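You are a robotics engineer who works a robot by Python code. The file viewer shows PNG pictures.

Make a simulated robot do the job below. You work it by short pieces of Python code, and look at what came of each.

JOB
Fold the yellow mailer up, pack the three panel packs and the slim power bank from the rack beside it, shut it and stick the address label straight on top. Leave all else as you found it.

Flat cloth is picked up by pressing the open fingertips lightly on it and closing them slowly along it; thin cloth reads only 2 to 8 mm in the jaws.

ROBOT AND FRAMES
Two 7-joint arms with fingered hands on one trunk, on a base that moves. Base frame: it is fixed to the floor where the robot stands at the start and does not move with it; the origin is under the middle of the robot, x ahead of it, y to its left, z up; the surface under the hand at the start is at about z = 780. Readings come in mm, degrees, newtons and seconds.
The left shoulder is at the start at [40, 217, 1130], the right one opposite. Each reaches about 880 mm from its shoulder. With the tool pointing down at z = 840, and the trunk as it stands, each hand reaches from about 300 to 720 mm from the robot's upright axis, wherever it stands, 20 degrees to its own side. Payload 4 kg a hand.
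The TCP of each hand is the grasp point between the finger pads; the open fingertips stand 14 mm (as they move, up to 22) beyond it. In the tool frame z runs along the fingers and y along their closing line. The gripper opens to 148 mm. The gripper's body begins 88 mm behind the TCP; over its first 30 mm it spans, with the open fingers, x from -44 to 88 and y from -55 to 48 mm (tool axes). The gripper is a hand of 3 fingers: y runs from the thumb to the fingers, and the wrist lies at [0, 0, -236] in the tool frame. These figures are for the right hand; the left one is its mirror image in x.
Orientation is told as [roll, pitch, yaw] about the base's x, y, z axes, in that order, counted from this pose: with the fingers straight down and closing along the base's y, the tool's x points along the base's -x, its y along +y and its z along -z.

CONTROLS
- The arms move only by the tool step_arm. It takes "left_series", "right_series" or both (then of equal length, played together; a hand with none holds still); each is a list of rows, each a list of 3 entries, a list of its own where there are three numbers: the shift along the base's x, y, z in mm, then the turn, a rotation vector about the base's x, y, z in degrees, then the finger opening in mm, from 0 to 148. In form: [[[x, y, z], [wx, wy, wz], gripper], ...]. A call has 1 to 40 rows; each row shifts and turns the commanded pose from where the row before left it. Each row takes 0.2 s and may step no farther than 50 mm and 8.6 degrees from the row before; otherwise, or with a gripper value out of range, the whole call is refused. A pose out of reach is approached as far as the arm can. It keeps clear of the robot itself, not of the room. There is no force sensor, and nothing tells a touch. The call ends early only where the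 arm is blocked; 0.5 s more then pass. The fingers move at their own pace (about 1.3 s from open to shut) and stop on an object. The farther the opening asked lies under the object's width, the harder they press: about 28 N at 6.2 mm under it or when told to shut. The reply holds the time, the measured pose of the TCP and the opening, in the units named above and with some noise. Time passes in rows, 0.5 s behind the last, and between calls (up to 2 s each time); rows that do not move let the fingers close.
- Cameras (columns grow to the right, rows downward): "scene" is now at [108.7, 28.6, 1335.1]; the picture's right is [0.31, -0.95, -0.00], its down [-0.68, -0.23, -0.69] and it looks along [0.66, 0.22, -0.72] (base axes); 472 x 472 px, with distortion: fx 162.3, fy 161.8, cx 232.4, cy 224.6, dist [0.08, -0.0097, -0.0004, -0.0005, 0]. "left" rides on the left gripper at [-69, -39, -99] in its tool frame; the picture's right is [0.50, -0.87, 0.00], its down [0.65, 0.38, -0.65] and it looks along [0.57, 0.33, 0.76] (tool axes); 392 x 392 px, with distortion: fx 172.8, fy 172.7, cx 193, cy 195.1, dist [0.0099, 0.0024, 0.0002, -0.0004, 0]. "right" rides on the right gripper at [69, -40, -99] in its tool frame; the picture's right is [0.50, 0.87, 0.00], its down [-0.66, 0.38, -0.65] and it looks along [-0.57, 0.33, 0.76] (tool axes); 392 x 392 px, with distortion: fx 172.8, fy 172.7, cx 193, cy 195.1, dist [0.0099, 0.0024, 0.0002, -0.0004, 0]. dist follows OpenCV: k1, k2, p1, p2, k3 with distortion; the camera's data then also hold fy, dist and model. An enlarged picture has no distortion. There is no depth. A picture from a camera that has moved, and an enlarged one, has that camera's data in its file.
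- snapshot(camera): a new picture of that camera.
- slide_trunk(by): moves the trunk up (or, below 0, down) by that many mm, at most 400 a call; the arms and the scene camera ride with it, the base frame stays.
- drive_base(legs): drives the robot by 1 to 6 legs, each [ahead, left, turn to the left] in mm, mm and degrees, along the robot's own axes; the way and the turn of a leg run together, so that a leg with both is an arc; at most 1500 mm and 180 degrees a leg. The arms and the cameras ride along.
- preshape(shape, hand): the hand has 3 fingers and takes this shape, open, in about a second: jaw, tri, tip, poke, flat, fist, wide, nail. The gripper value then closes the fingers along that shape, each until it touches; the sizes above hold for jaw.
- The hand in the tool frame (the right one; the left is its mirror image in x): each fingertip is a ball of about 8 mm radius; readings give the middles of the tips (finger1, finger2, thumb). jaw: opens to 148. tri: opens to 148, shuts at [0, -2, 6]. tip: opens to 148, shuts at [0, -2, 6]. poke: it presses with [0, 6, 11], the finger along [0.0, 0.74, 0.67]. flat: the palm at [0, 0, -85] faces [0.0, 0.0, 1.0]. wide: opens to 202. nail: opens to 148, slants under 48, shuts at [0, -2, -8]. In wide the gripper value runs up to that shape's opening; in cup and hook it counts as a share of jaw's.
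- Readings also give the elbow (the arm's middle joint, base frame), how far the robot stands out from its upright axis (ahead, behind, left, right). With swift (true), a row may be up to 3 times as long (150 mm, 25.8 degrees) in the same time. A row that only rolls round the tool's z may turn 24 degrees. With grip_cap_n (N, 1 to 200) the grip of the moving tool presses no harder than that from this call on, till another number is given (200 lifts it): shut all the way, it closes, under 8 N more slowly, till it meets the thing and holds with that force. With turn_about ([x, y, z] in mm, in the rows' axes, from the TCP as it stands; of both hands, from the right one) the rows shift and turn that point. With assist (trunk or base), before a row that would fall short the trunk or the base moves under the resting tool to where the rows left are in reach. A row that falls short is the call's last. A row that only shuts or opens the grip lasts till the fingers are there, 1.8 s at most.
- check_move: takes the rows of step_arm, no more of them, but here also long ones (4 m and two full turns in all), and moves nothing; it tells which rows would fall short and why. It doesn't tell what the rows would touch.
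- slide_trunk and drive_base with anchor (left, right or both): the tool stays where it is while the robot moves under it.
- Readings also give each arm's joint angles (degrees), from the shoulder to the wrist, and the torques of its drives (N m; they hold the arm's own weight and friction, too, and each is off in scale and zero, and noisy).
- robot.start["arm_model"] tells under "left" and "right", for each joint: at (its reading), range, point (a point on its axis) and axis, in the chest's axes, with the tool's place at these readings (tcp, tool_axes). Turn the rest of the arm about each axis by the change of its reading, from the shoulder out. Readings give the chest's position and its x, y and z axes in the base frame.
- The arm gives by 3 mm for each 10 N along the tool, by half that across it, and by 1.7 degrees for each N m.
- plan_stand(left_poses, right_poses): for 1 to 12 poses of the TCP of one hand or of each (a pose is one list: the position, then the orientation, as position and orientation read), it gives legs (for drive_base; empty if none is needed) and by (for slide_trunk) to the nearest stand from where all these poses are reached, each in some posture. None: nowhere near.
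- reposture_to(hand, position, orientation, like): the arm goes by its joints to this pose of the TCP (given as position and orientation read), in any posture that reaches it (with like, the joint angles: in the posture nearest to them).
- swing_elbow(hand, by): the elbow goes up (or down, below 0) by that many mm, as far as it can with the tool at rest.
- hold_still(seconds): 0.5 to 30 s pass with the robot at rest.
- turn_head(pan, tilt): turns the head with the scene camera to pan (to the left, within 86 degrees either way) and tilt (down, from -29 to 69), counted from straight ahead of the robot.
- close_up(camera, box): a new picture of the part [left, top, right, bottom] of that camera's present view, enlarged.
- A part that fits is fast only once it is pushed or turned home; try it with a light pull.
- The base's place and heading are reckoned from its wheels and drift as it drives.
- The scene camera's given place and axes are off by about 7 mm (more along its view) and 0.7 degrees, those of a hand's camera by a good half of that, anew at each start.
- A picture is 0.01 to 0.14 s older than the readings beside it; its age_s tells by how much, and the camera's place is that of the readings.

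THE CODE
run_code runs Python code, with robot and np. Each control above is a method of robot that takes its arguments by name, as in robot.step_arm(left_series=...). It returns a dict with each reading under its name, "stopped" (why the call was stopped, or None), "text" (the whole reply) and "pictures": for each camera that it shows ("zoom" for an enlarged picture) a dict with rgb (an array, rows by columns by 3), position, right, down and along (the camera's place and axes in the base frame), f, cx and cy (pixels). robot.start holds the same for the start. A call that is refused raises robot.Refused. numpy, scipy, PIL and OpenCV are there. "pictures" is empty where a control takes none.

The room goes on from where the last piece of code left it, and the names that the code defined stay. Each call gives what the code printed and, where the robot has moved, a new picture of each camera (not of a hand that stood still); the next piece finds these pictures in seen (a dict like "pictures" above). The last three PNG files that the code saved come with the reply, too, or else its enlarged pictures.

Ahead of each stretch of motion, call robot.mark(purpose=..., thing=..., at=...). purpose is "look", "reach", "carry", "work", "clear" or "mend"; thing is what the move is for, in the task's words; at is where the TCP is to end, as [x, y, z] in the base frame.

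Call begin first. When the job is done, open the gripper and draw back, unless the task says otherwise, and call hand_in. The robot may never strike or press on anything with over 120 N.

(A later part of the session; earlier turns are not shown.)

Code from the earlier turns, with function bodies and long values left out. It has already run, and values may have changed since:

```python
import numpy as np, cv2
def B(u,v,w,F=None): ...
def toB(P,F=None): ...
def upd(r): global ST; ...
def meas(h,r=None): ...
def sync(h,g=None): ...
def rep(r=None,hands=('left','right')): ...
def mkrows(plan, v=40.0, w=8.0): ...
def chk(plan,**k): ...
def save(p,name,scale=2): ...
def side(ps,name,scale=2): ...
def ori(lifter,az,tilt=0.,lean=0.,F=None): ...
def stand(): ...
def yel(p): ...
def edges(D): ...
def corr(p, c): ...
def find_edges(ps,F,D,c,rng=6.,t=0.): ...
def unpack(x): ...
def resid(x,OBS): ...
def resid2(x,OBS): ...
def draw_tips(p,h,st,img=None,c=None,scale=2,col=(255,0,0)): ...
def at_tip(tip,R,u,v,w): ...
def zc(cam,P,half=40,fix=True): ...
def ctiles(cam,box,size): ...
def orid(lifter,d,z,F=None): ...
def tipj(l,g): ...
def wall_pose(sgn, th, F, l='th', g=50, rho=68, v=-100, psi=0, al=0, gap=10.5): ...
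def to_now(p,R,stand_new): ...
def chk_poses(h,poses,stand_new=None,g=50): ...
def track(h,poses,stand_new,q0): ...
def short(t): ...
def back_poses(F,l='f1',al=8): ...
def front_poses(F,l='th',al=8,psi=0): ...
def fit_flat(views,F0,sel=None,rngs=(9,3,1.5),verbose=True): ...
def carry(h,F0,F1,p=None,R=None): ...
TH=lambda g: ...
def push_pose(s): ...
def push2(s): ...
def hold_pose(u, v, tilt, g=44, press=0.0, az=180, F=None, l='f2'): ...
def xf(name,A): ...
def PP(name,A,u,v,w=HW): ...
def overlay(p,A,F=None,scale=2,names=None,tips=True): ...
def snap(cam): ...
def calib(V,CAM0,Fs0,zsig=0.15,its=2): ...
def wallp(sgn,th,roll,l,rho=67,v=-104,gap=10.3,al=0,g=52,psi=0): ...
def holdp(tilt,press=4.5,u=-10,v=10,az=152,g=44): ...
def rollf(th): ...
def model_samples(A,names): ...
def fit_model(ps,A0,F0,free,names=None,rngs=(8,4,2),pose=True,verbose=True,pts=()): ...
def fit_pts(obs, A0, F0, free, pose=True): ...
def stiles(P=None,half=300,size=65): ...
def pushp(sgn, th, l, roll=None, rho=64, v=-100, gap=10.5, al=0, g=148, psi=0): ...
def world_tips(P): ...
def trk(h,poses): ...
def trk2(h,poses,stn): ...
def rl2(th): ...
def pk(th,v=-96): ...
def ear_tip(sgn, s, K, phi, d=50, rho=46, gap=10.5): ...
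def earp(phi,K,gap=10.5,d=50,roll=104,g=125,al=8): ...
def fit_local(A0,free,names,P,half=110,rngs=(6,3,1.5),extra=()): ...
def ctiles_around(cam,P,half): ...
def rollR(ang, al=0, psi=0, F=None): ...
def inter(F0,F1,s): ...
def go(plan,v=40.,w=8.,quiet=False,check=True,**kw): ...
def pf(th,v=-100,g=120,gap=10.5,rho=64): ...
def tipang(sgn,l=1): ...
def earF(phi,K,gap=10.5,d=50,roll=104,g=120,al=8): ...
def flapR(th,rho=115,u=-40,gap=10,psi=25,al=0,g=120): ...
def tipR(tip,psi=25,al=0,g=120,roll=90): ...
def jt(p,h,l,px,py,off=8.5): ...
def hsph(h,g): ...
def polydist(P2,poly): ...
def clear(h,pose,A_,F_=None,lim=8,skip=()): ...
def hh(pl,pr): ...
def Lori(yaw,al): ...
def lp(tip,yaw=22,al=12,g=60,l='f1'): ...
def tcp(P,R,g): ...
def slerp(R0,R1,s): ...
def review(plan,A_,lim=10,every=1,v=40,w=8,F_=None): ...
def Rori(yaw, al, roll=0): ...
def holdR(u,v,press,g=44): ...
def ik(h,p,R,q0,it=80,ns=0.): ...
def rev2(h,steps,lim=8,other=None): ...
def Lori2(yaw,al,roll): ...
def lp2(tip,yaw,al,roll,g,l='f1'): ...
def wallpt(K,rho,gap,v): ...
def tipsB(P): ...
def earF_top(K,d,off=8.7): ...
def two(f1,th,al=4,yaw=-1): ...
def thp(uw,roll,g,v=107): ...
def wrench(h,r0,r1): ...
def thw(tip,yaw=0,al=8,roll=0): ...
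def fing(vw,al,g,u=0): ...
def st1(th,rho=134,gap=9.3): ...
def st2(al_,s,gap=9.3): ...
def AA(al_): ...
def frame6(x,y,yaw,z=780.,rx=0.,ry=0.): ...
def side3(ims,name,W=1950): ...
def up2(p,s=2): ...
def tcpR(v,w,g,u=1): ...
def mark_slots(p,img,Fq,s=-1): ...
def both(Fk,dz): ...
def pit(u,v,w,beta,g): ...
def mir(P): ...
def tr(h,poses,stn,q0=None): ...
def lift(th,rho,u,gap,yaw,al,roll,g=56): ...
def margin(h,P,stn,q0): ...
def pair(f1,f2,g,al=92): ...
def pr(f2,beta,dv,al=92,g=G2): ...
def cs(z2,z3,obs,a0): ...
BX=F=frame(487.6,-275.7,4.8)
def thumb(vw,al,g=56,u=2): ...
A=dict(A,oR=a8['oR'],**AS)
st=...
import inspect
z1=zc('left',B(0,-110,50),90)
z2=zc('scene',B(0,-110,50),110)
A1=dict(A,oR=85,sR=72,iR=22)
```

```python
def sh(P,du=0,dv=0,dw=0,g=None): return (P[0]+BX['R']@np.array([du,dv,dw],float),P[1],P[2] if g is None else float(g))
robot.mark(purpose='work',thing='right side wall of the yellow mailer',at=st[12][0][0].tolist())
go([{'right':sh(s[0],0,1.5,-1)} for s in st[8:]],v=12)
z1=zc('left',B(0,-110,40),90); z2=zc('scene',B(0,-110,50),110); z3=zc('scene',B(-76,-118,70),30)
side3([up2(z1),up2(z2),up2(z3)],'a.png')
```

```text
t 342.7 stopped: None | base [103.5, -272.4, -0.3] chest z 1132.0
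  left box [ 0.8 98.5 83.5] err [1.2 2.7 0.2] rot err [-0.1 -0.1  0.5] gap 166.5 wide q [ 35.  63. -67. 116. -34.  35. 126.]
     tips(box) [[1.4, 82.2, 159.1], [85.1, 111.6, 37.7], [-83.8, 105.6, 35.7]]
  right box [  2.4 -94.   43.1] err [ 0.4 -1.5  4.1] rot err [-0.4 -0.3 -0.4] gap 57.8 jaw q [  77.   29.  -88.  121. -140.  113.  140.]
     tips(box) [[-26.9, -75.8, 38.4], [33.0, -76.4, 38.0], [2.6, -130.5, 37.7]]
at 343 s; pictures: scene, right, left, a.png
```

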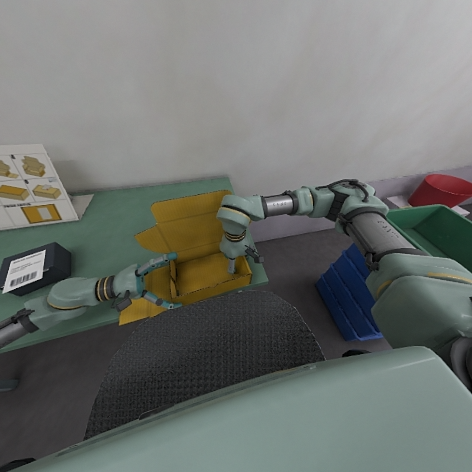

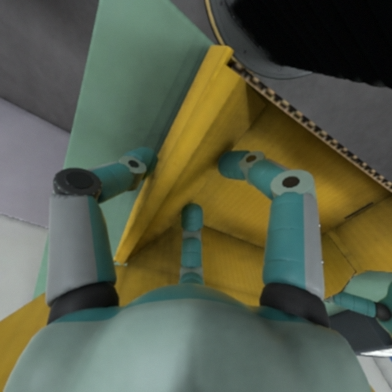

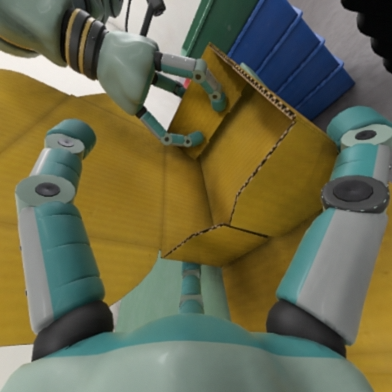

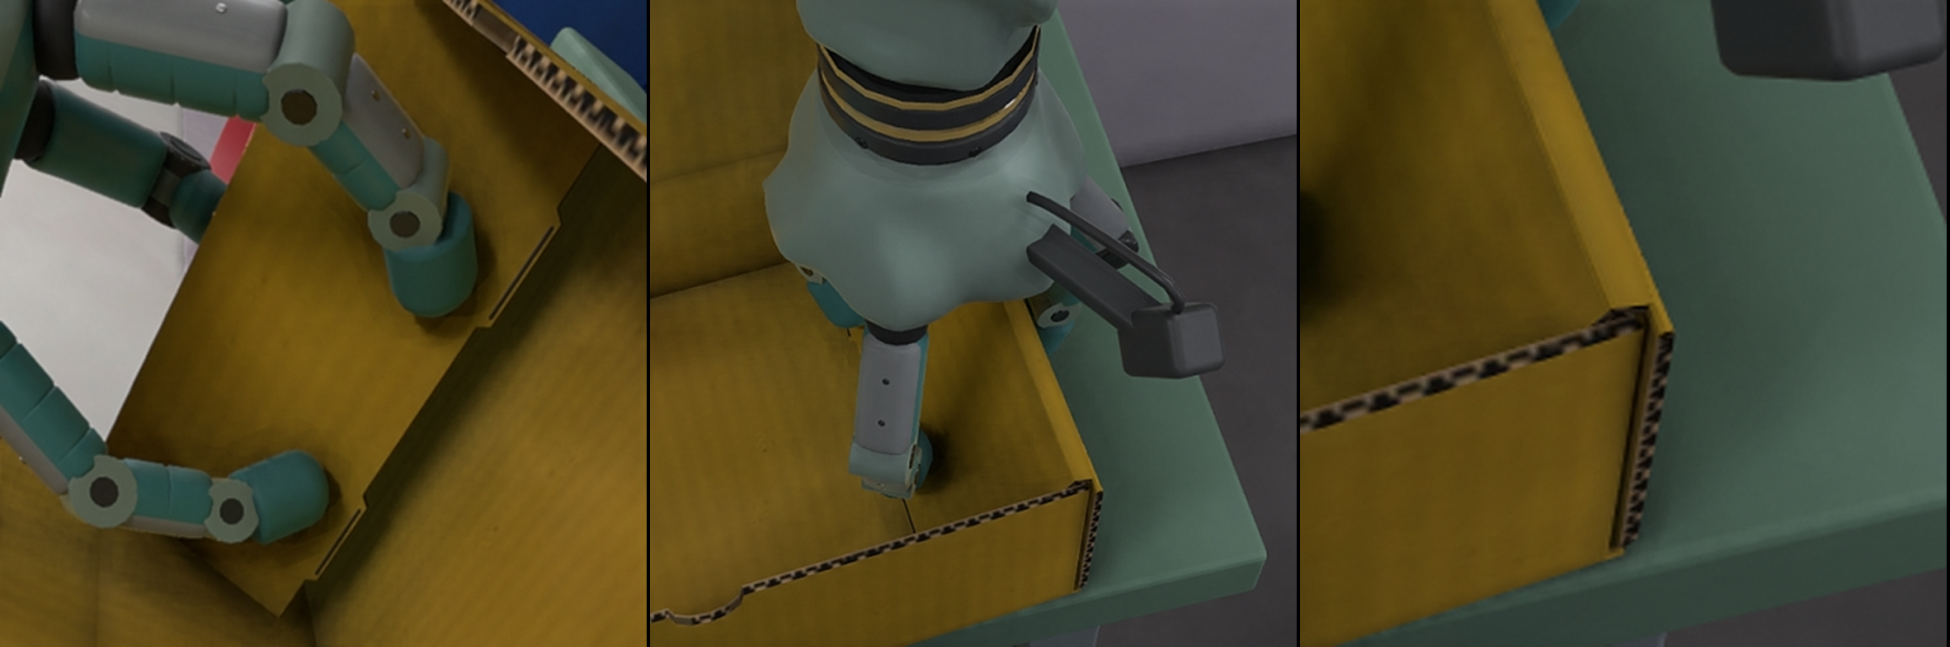

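```python
for sR_ in (72,90):
    A1=dict(A,oR=90,sR=sR_,iR=146-sR_)
    side3([overlay(z1,A1,BX,names=['iR','sR','oR','base']),overlay(z3,A1,BX,names=['iR','sR','oR','F'])],f'a{sR_}.png')
```

```text
at 343 s; pictures: a72.png, a90.png
```

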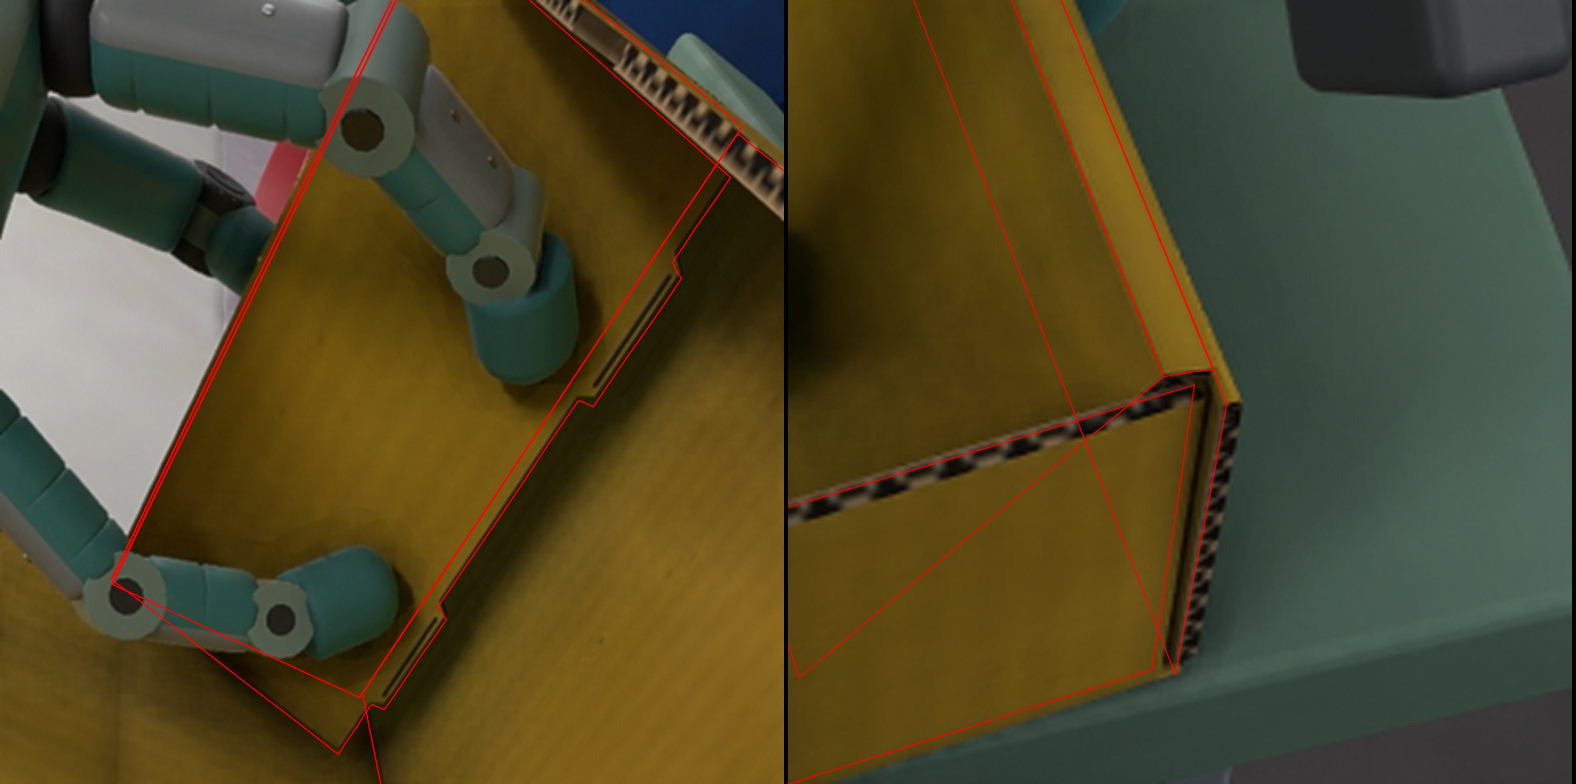

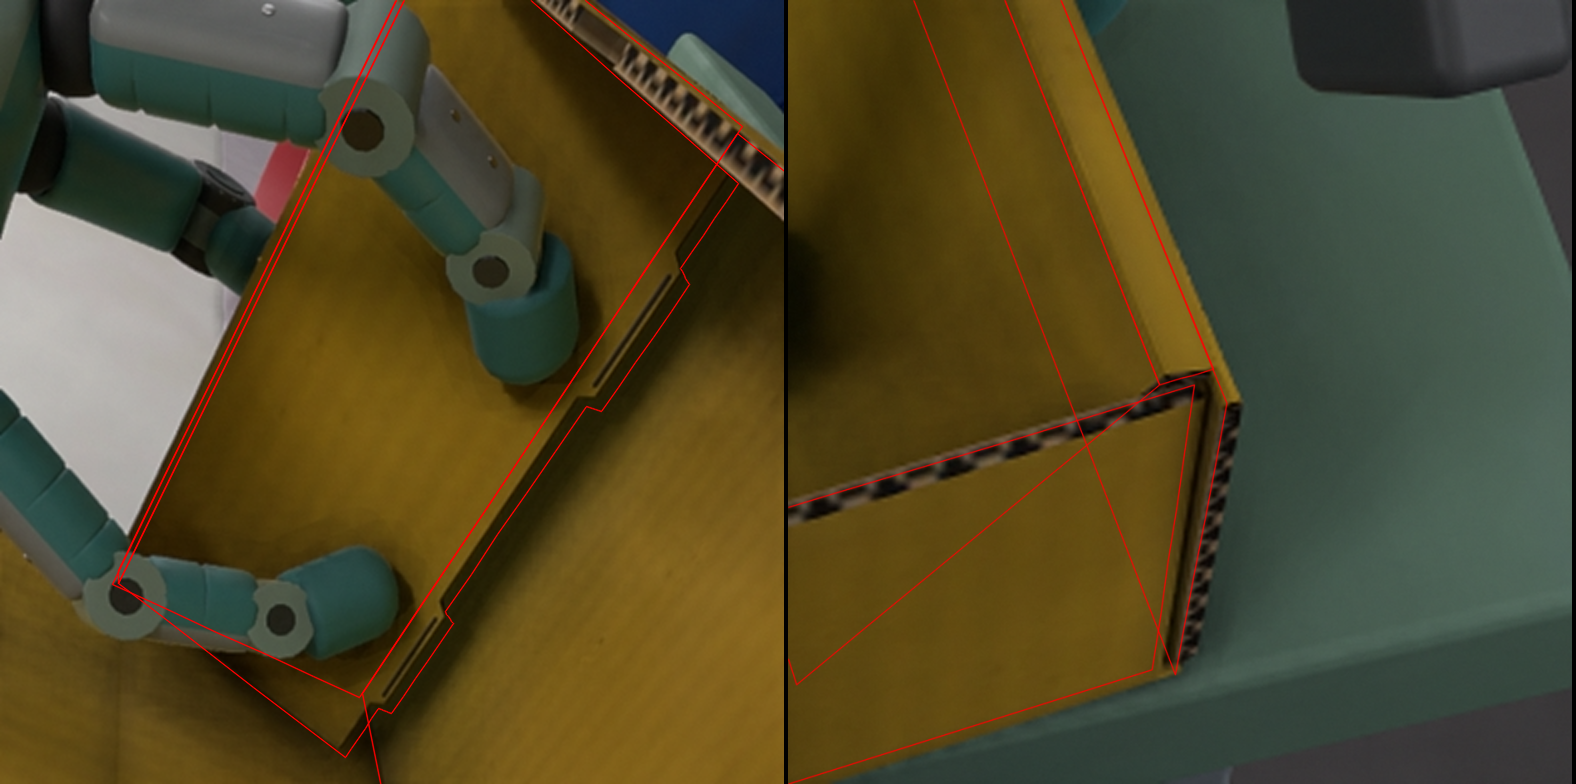

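```python
z4=zc('right',B(-70,-118,74),18)
ims=[up2(z4)]
for sR_ in (72,90):
    A1=dict(A,oR=90,sR=sR_,iR=146-sR_)
    ims.append(overlay(z4,A1,BX,names=['iR','sR','oR','F']))
side3(ims,'a.png'); print(toB(z4['position']))
```

```text
[ -73.6 -130.7  149.9]
at 344 s; pictures: a.png
```

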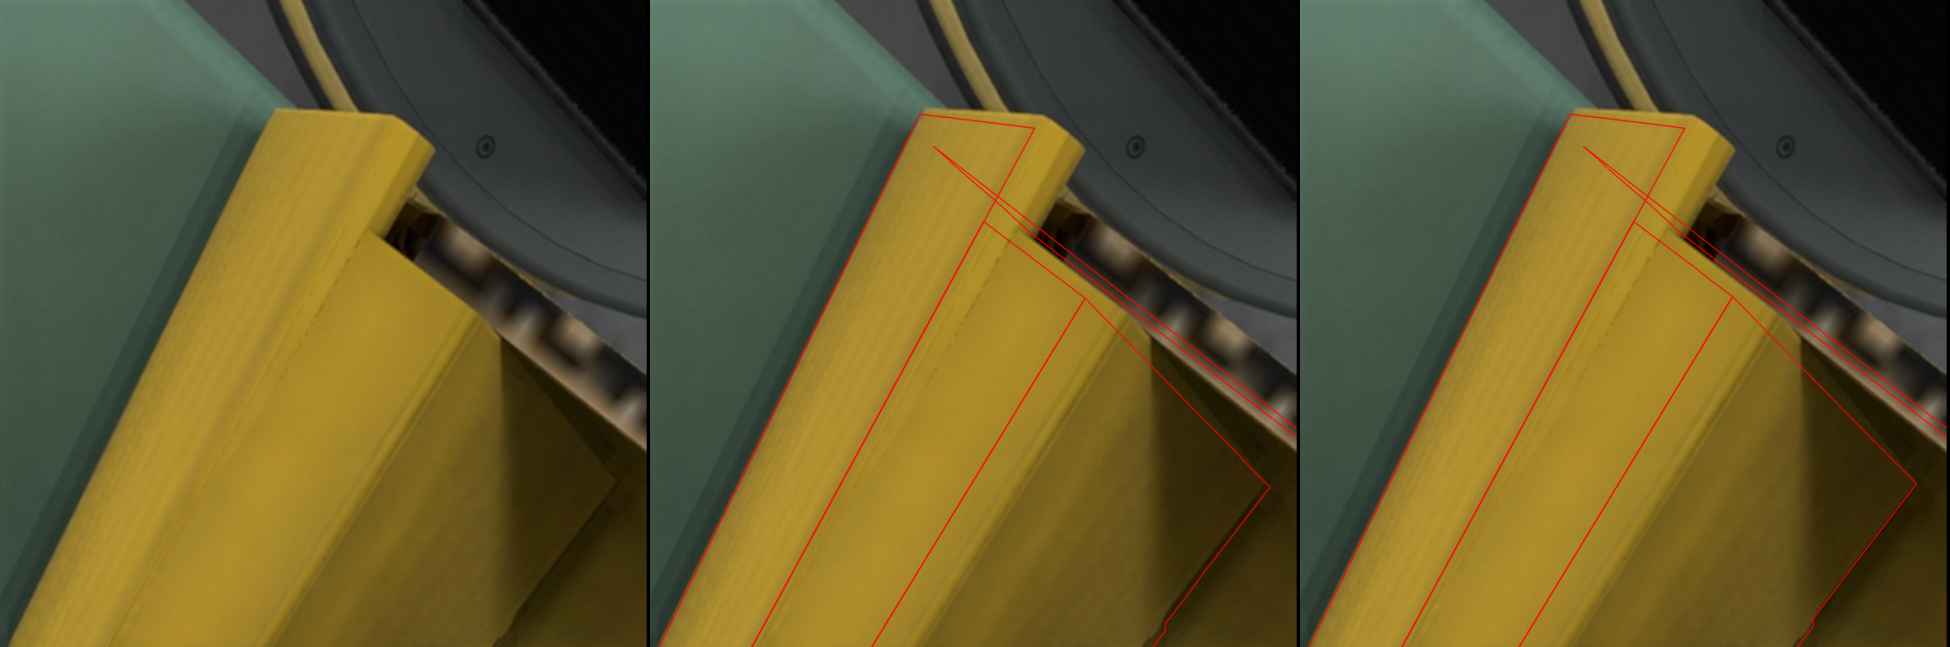

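```python
def pinchR(g,w,vth=-129.5,u=2): return tcpR(vth+g/2+8,w+6,g,u)
print(tipsB(pinchR(32,27)))
robot.mark(purpose='work',thing='right side wall of the yellow mailer',at=pinchR(30,26)[0].tolist())
go([{'right':pinchR(30,26),'n':6,'ramp':True}],grip_cap_n=8)
z1=zc('left',B(0,-110,30),80); z3=zc('scene',B(-76,-118,70),30); z2=zc('left',B(-40,-110,3),28)
side3([up2(z1),up2(z2),up2(z3)],'a.png')
```

```text
[[-19, -93, 27], [23, -94, 27], [2, -130, 27]]
t 345.7 stopped: None | base [103.5, -272.4, -0.3] chest z 1132.0
  left box [ 1.7 97.3 83.6] err [2.1 1.6 0.3] rot err [-0.2 -0.4  0.5] gap 174.0 wide q [ 35.  63. -68. 116. -34.  35. 126.]
     tips(box) [[1.7, 83.8, 170.0], [86.9, 110.6, 37.4], [-83.3, 104.9, 35.1]]
  right box [   0.7 -106.5   34.7] err [-1.3 -0.   2.7] rot err [-0.2 -0.1 -0.3] gap 32.8 jaw q [  76.   31.  -89.  121. -140.  111.  139.]
     tips(box) [[-11.3, -98.6, 32.8], [12.7, -99.1, 32.5], [1.0, -128.8, 30.4]]
at 346 s; pictures: scene, right, left, a.png
```

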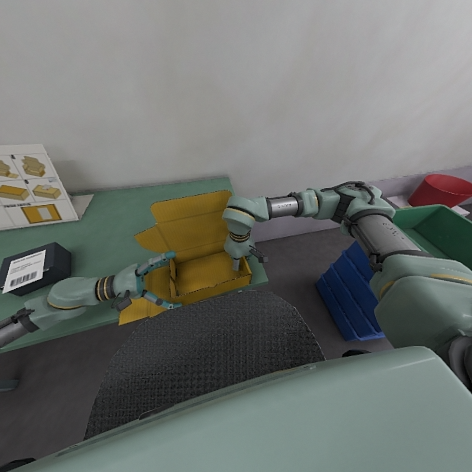

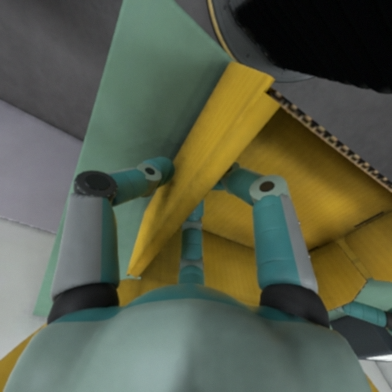

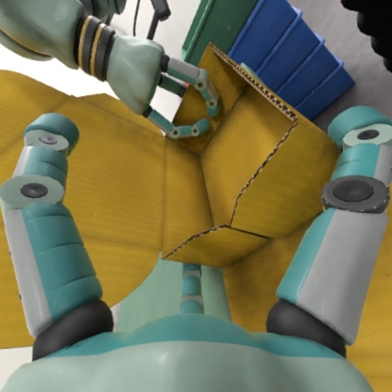

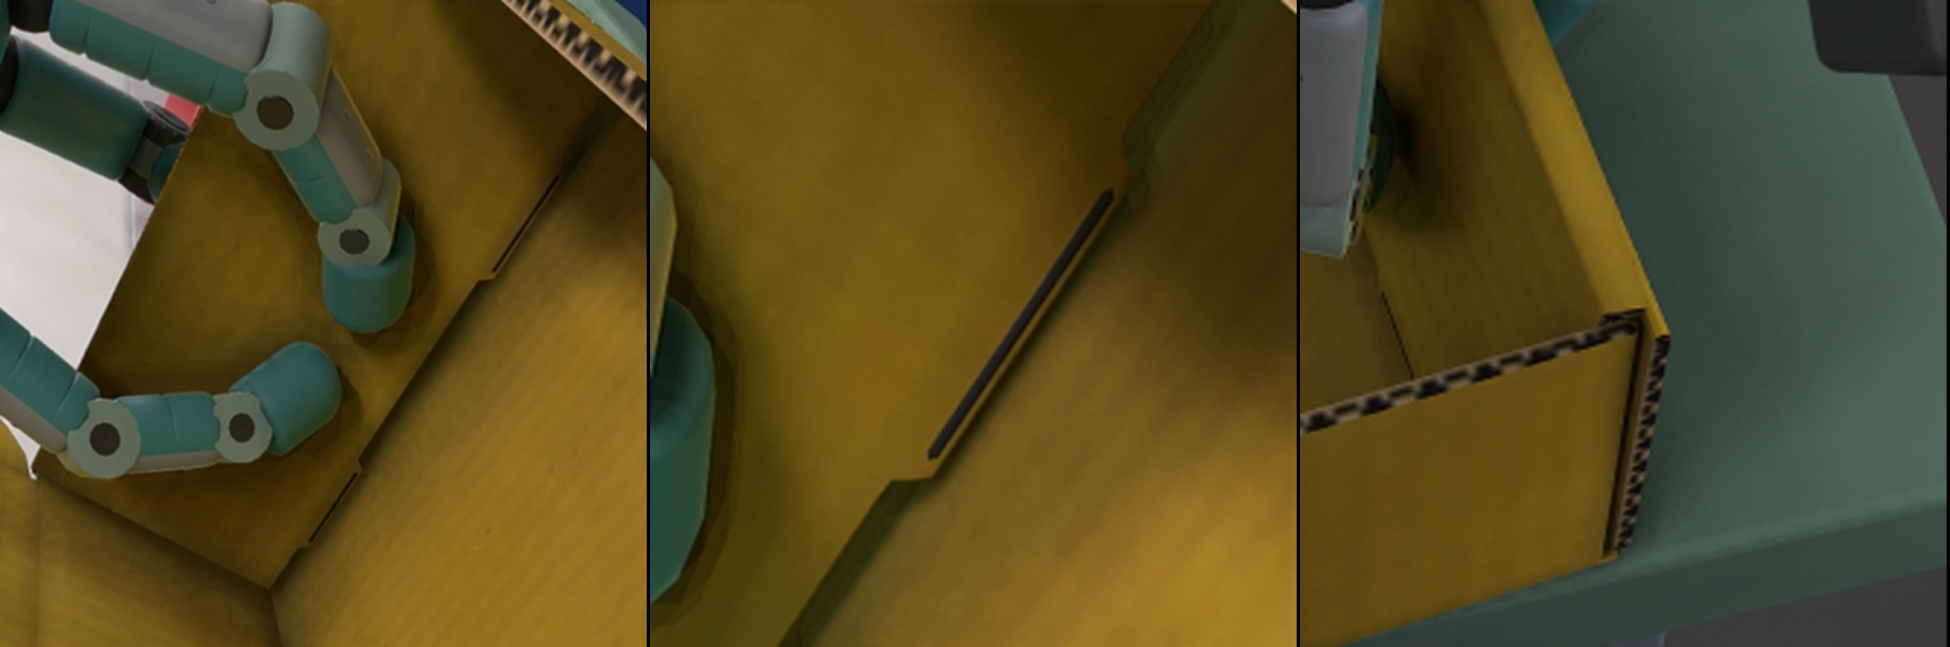

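```python
robot.mark(purpose='work',thing='tabs of the right side wall into their slots',at=pinchR(22,22)[0].tolist())
go([{'right':pinchR(22,22,-129),'n':4,'ramp':True}],grip_cap_n=10)
z1=zc('left',B(0,-110,30),80); z3=zc('scene',B(-76,-118,70),30); z2=zc('left',B(-40,-114,3),28)
side3([up2(z1),up2(z2),up2(z3)],'a.png')
```

```text
t 347.1 stopped: None | base [103.4, -272.4, -0.3] chest z 1131.2
  left box [ 1.5 97.6 83.5] err [1.8 1.9 0.2] rot err [-0.1 -0.4  0.3] gap 174.0 wide q [ 35.  63. -68. 116. -34.  35. 126.]
     tips(box) [[1.0, 83.3, 168.8], [86.7, 110.7, 37.2], [-82.2, 104.7, 35.2]]
  right box [   1.1 -108.6   32.7] err [-0.9  1.4  4.7] rot err [-0.3 -0.2 -0.2] gap 27.0 jaw q [  76.   31.  -89.  121. -140.  111.  138.]
     tips(box) [[-5.8, -103.9, 32.1], [9.7, -103.4, 33.1], [1.8, -127.0, 28.5]]
at 347 s; pictures: scene, right, a.png
```

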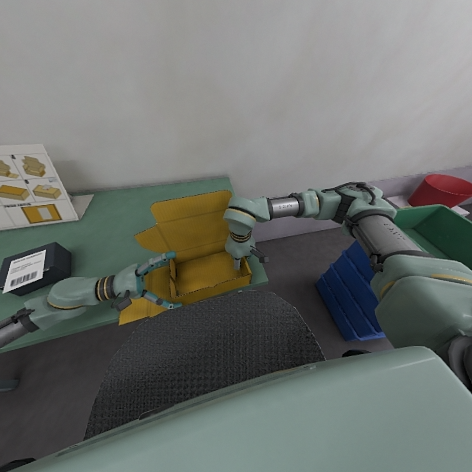

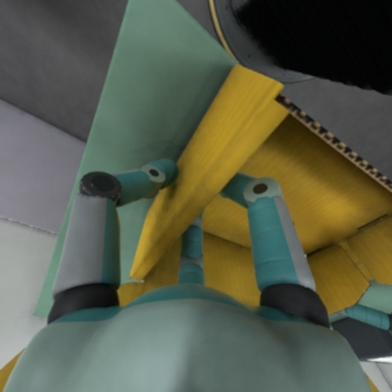

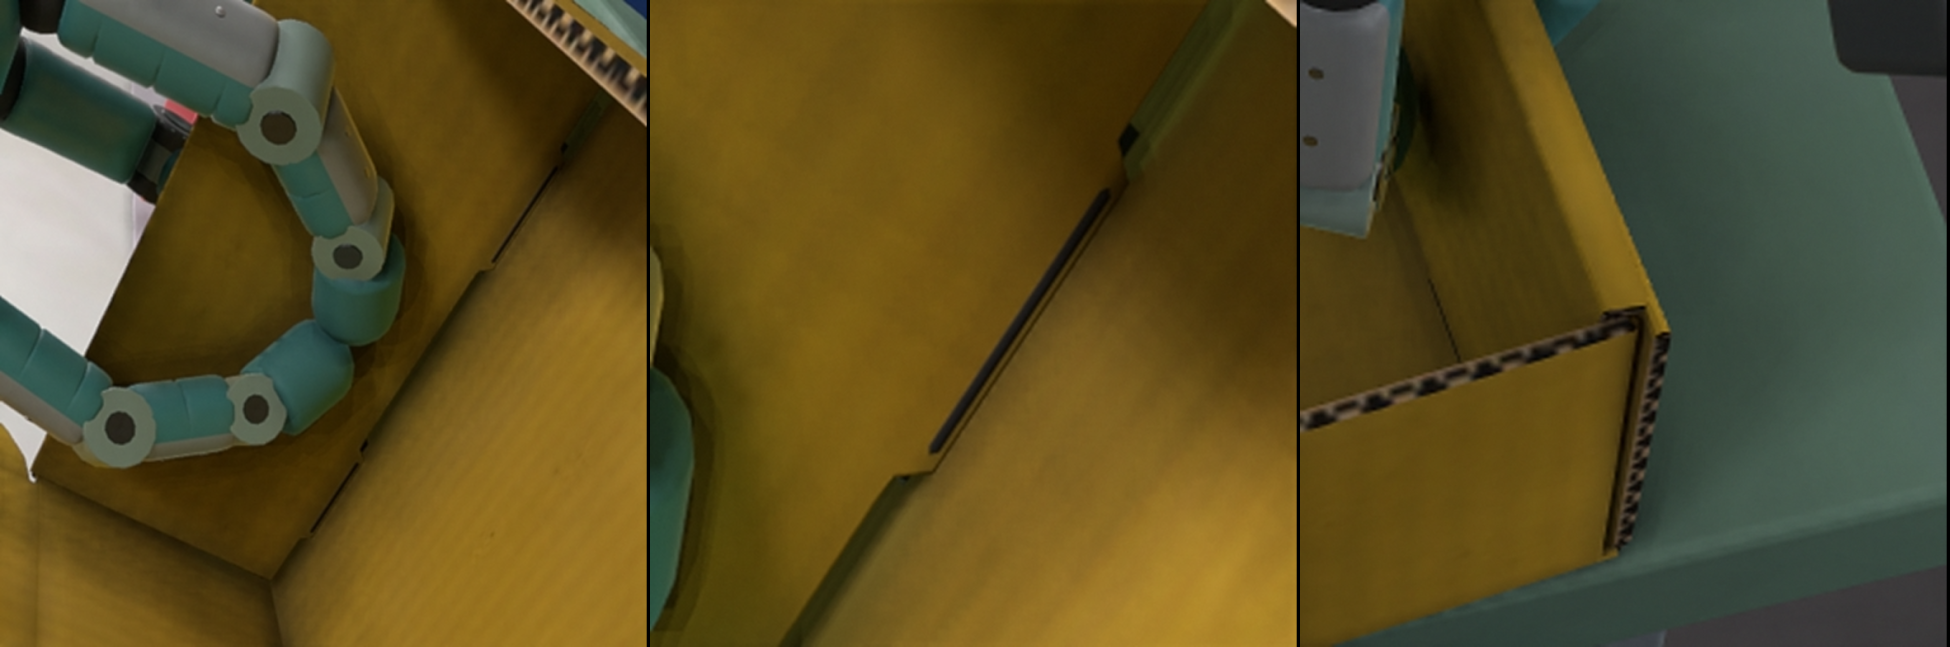

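```python
za=zc('left',B(-54,-114,3),10); zb=zc('left',B(-26,-114,3),10); zc_=zc('left',B(26,-114,3),10)
zs=zc('scene',B(-40,-112,3),20)
side3([up2(za),up2(zb),up2(zc_)],'a.png')
side3([up2(zs),up2(zc('scene',B(40,-112,3),20))],'b.png')
print(toB(za['position']),toB(zs['position']))
```

```text
[-78.4 189.2 137.6] [-275.8    1.8  554.1]
at 347 s; pictures: a.png, b.png
```

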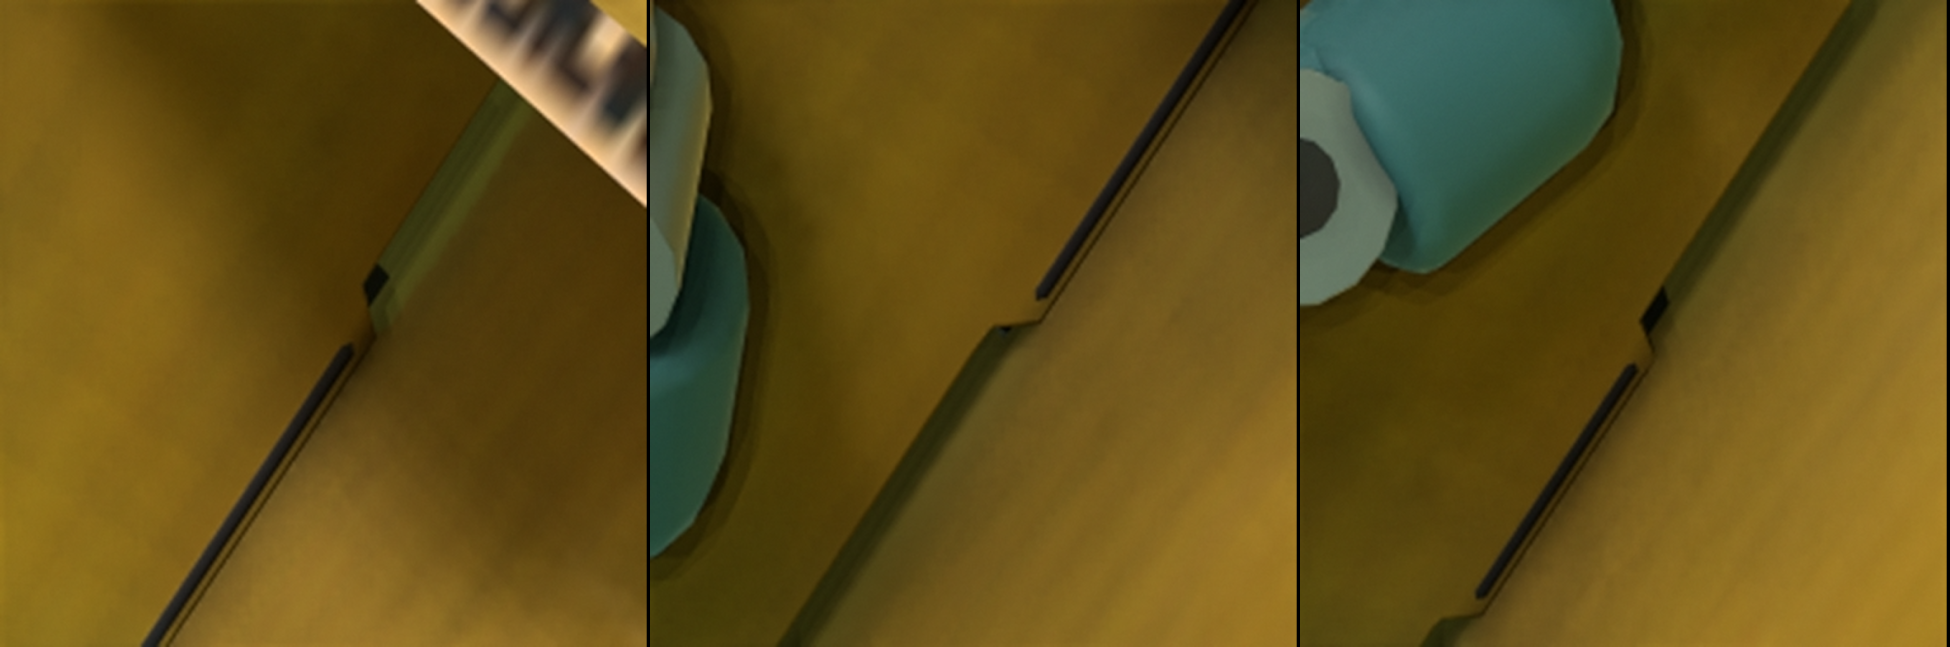

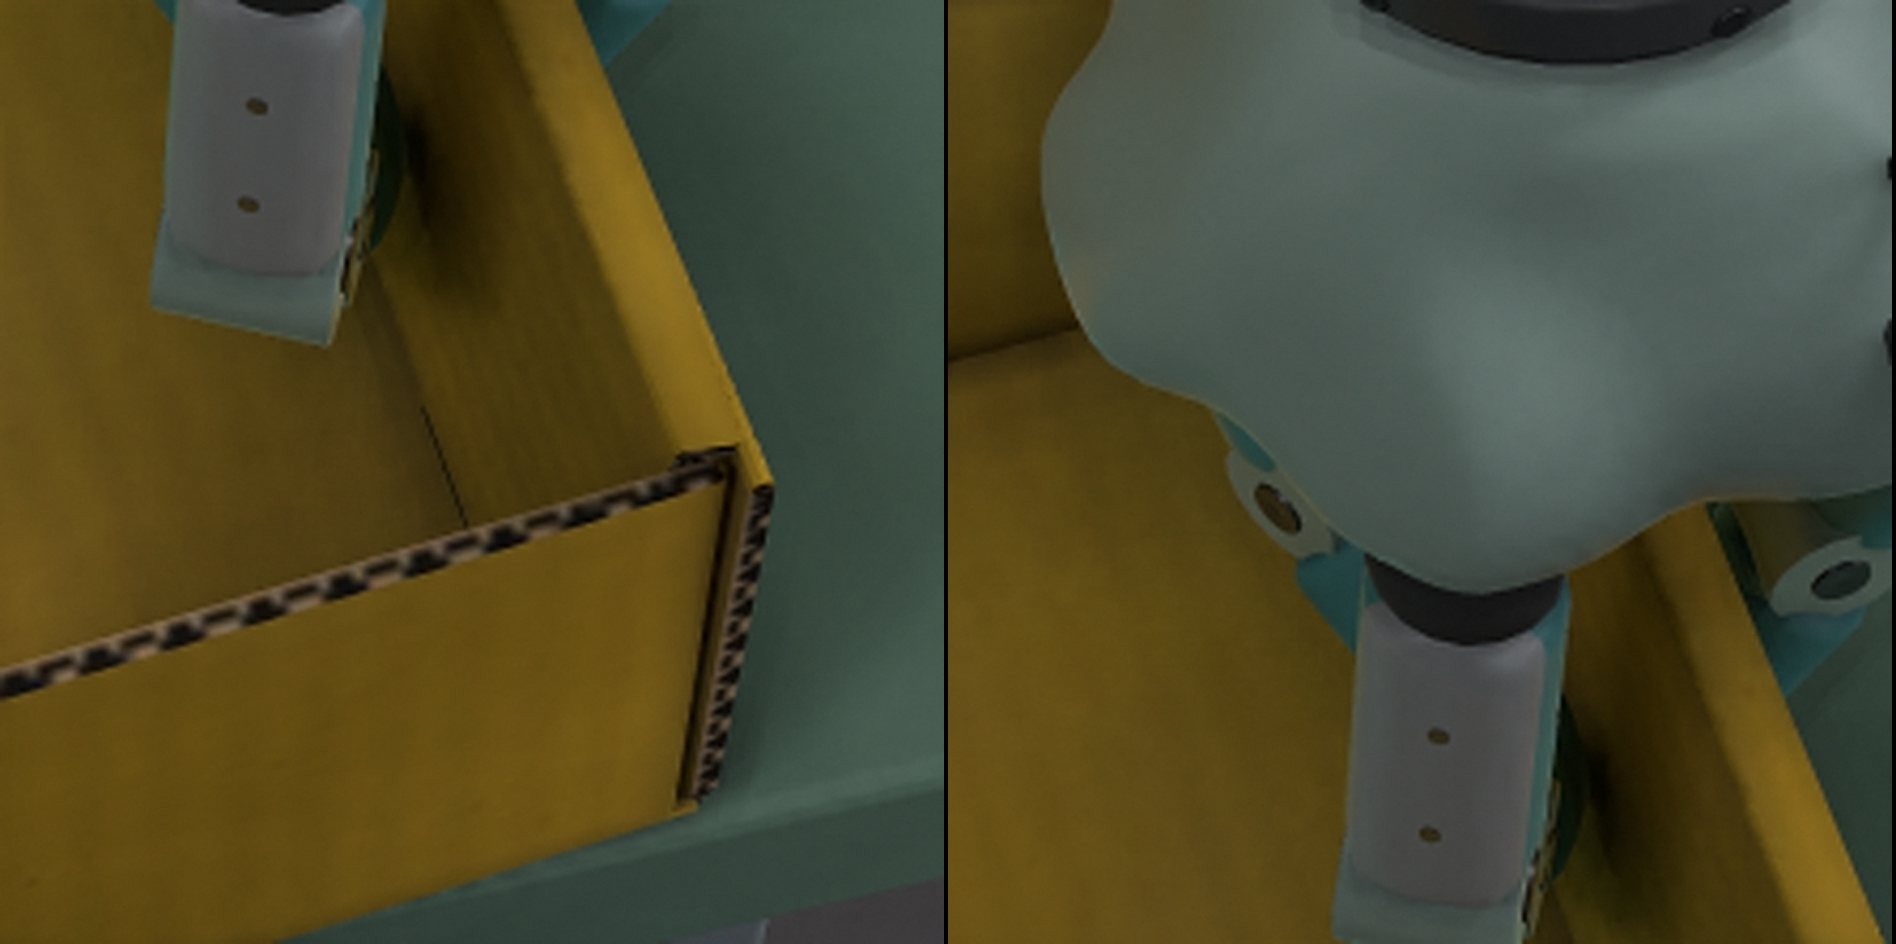

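```python
robot.mark(purpose='work',thing='tabs of the right side wall into their slots',at=B(2,-111,29).tolist())
go([{'right':tcpR(-111,29,16,2),'n':4}],grip_cap_n=16)
za=zc('left',B(-54,-114,3),10); zb=zc('left',B(-26,-114,3),10); zc_=zc('left',B(26,-114,3),10)
side3([up2(za),up2(zb),up2(zc_)],'a.png')
```

```text
t 348.6 stopped: None | base [103.5, -272.4, -0.3] chest z 1131.2
  left box [ 1.3 99.2 83. ] err [ 1.7  3.5 -0.3] rot err [-0.  -0.2  0.4] gap 166.9 wide q [ 35.  63. -68. 116. -34.  35. 126.]
     tips(box) [[1.5, 82.9, 158.0], [86.7, 112.5, 36.8], [-81.5, 105.8, 37.2]]
  right box [   1.4 -110.9   32.7] err [-0.6  0.1  3.7] rot err [-0.3 -0.2 -0.2] gap 23.3 jaw q [  76.   32.  -89.  121. -140.  111.  138.]
     tips(box) [[-3.9, -105.9, 31.9], [7.0, -107.5, 31.8], [1.4, -127.6, 29.7]]
at 349 s; pictures: scene, right, left, a.png
```

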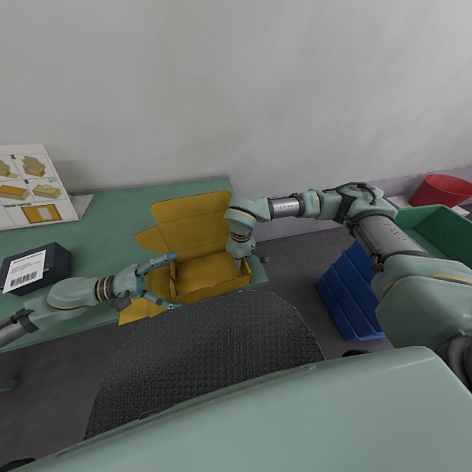

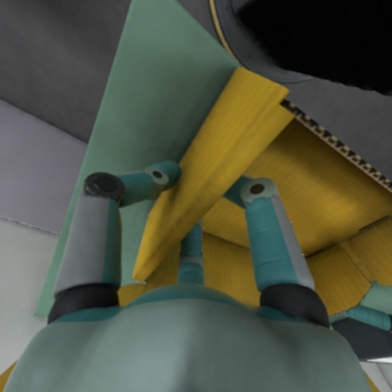

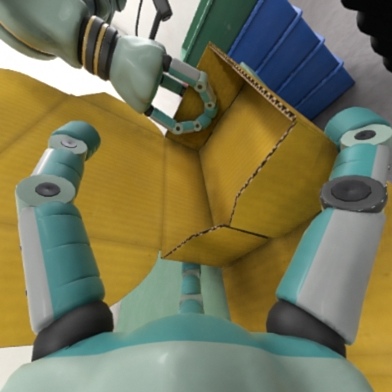

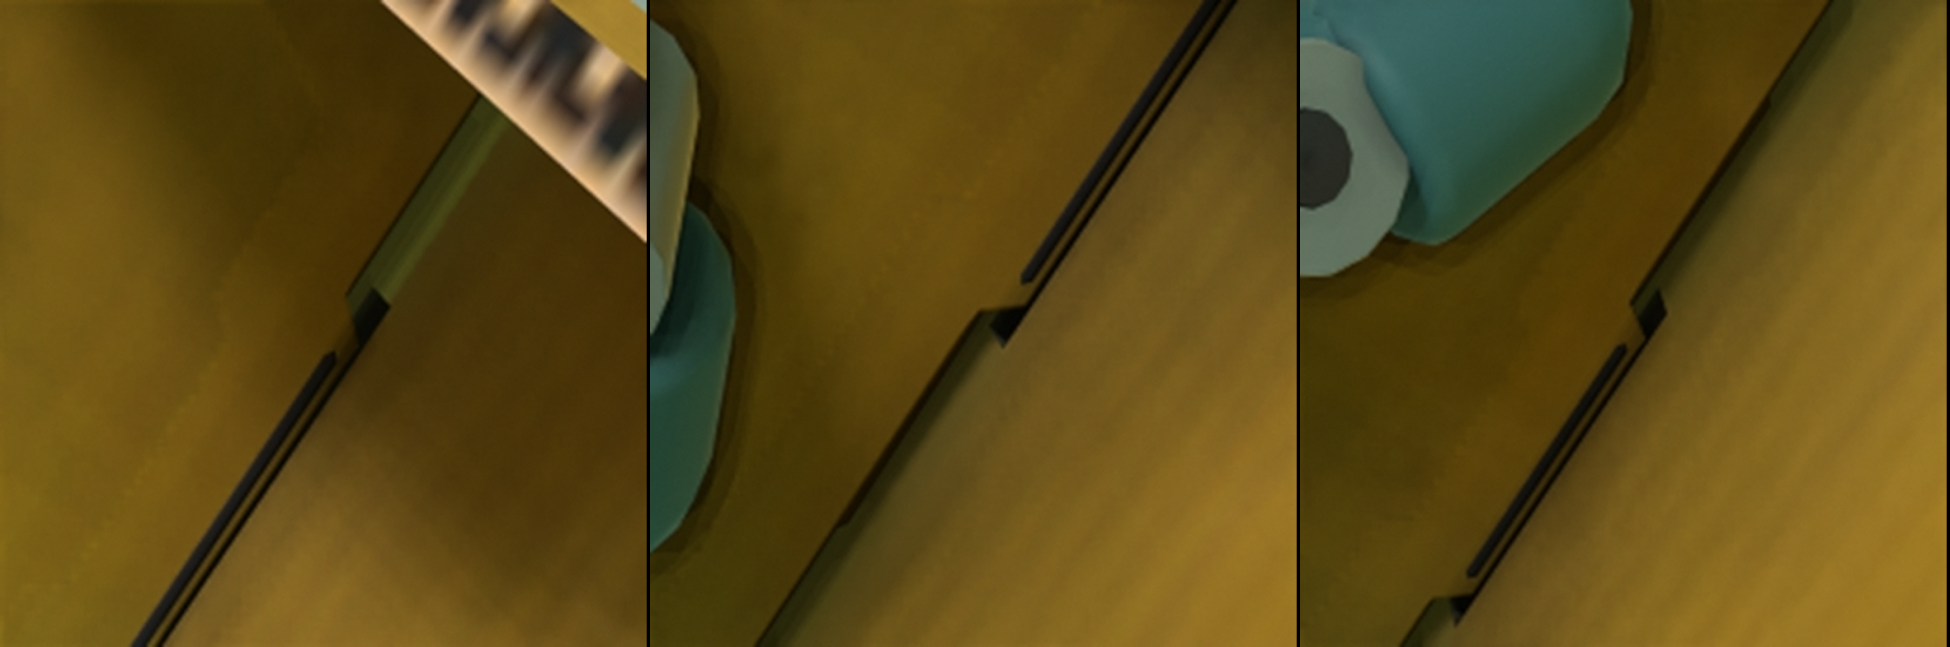

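```python
def tabs(name='a.png',s=-1,cam='left'):
    zs=[zc(cam,B(u,s*114,3),10) for u in (-54,-26,26)]
    side3([up2(z) for z in zs],name); return zs
zs0=[za,zb,zc_]
robot.mark(purpose='work',thing='tabs of the right side wall into their slots',at=B(2,-110.5,26).tolist())
go([{'right':tcpR(-110.5,26,16,2),'n':3}],grip_cap_n=7)
zs1=tabs()
```

```text
t 349.9 stopped: None | base [103.4, -272.4, -0.3] chest z 1131.2
  left box [ 1.4 99.  83. ] err [ 1.7  3.3 -0.3] rot err [-0.1 -0.1  0.6] gap 167.0 wide q [ 35.  63. -68. 116. -34.  35. 126.]
     tips(box) [[1.7, 81.2, 155.6], [86.6, 112.5, 36.6], [-81.5, 105.2, 37.3]]
  right box [   2.6 -111.1   30.3] err [ 0.6 -0.6  4.3] rot err [-0.3 -0.1 -0.2] gap 22.1 jaw q [  76.   32.  -89.  121. -140.  111.  138.]
     tips(box) [[-4.3, -107.3, 29.5], [9.2, -107.0, 28.1], [2.5, -129.2, 26.4]]
at 350 s; pictures: scene, a.png
```

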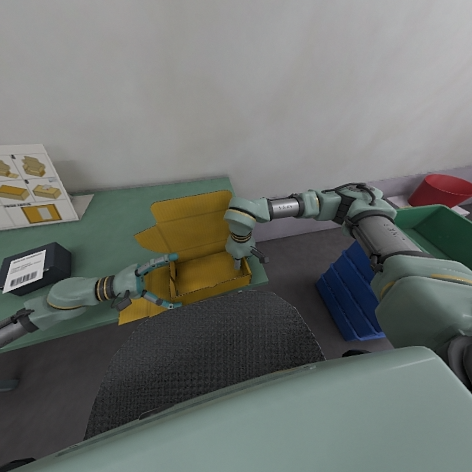

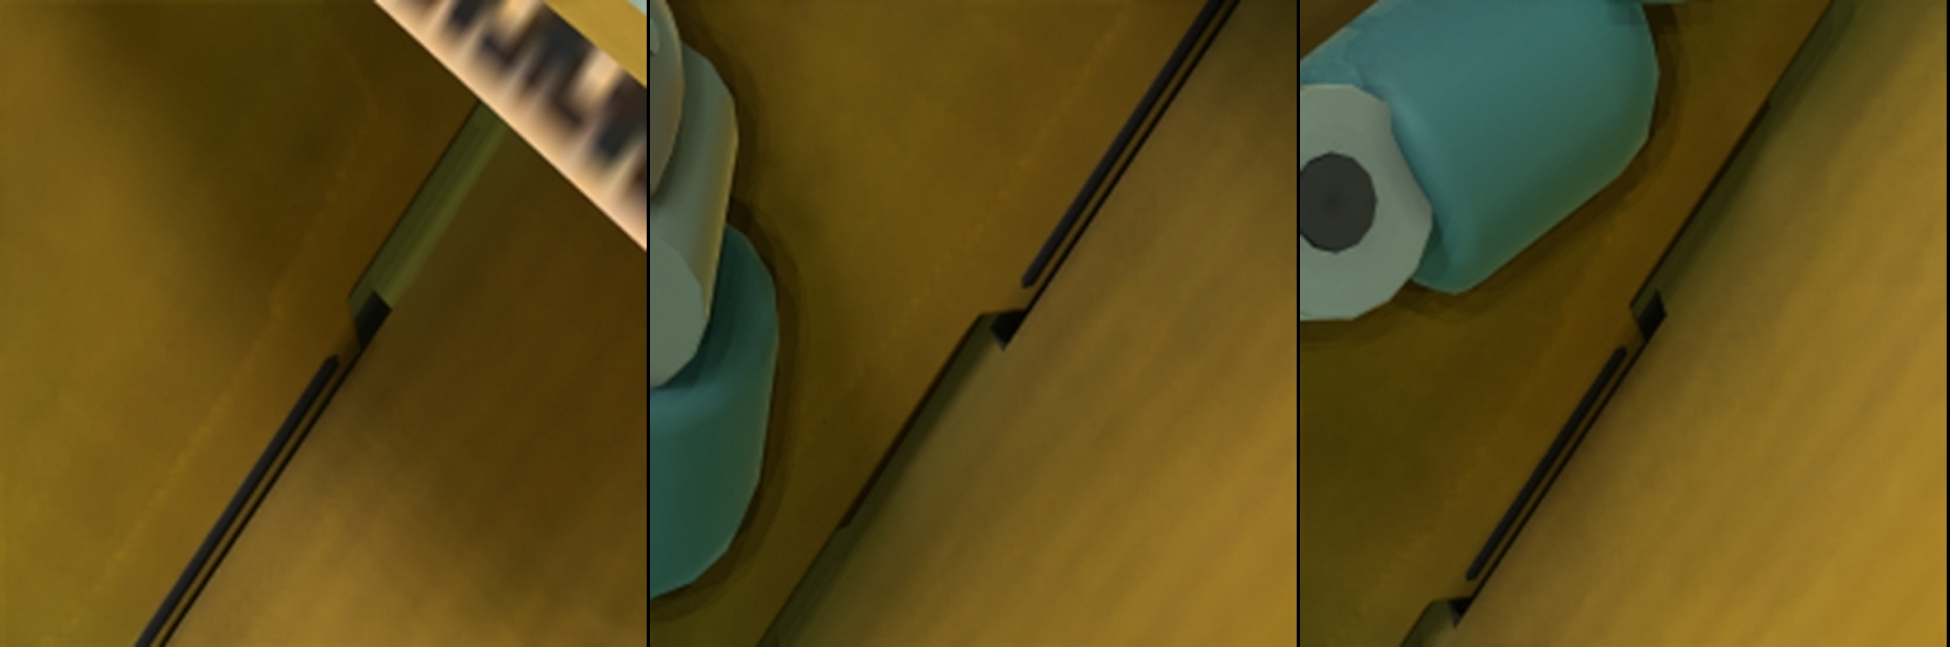

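```python
y1=zc('left',B(-74,-118,77),6); y2=zc('left',B(74,-118,77),6); y3=zc('right',B(-72,-118,77),9); y4=zc('scene',B(-75,-118,77),8)
side3([up2(y1),up2(y2)],'a.png'); side3([up2(y3),up2(y4)],'b.png')
print(toB(y1['position']),toB(y3['position']),y1['f'],y3['f'])
```

```text
[-77.6 189.7 136.8] [ -72.7 -149.2  136.7] 2436.9 1214.9
at 350 s; pictures: a.png, b.png
```

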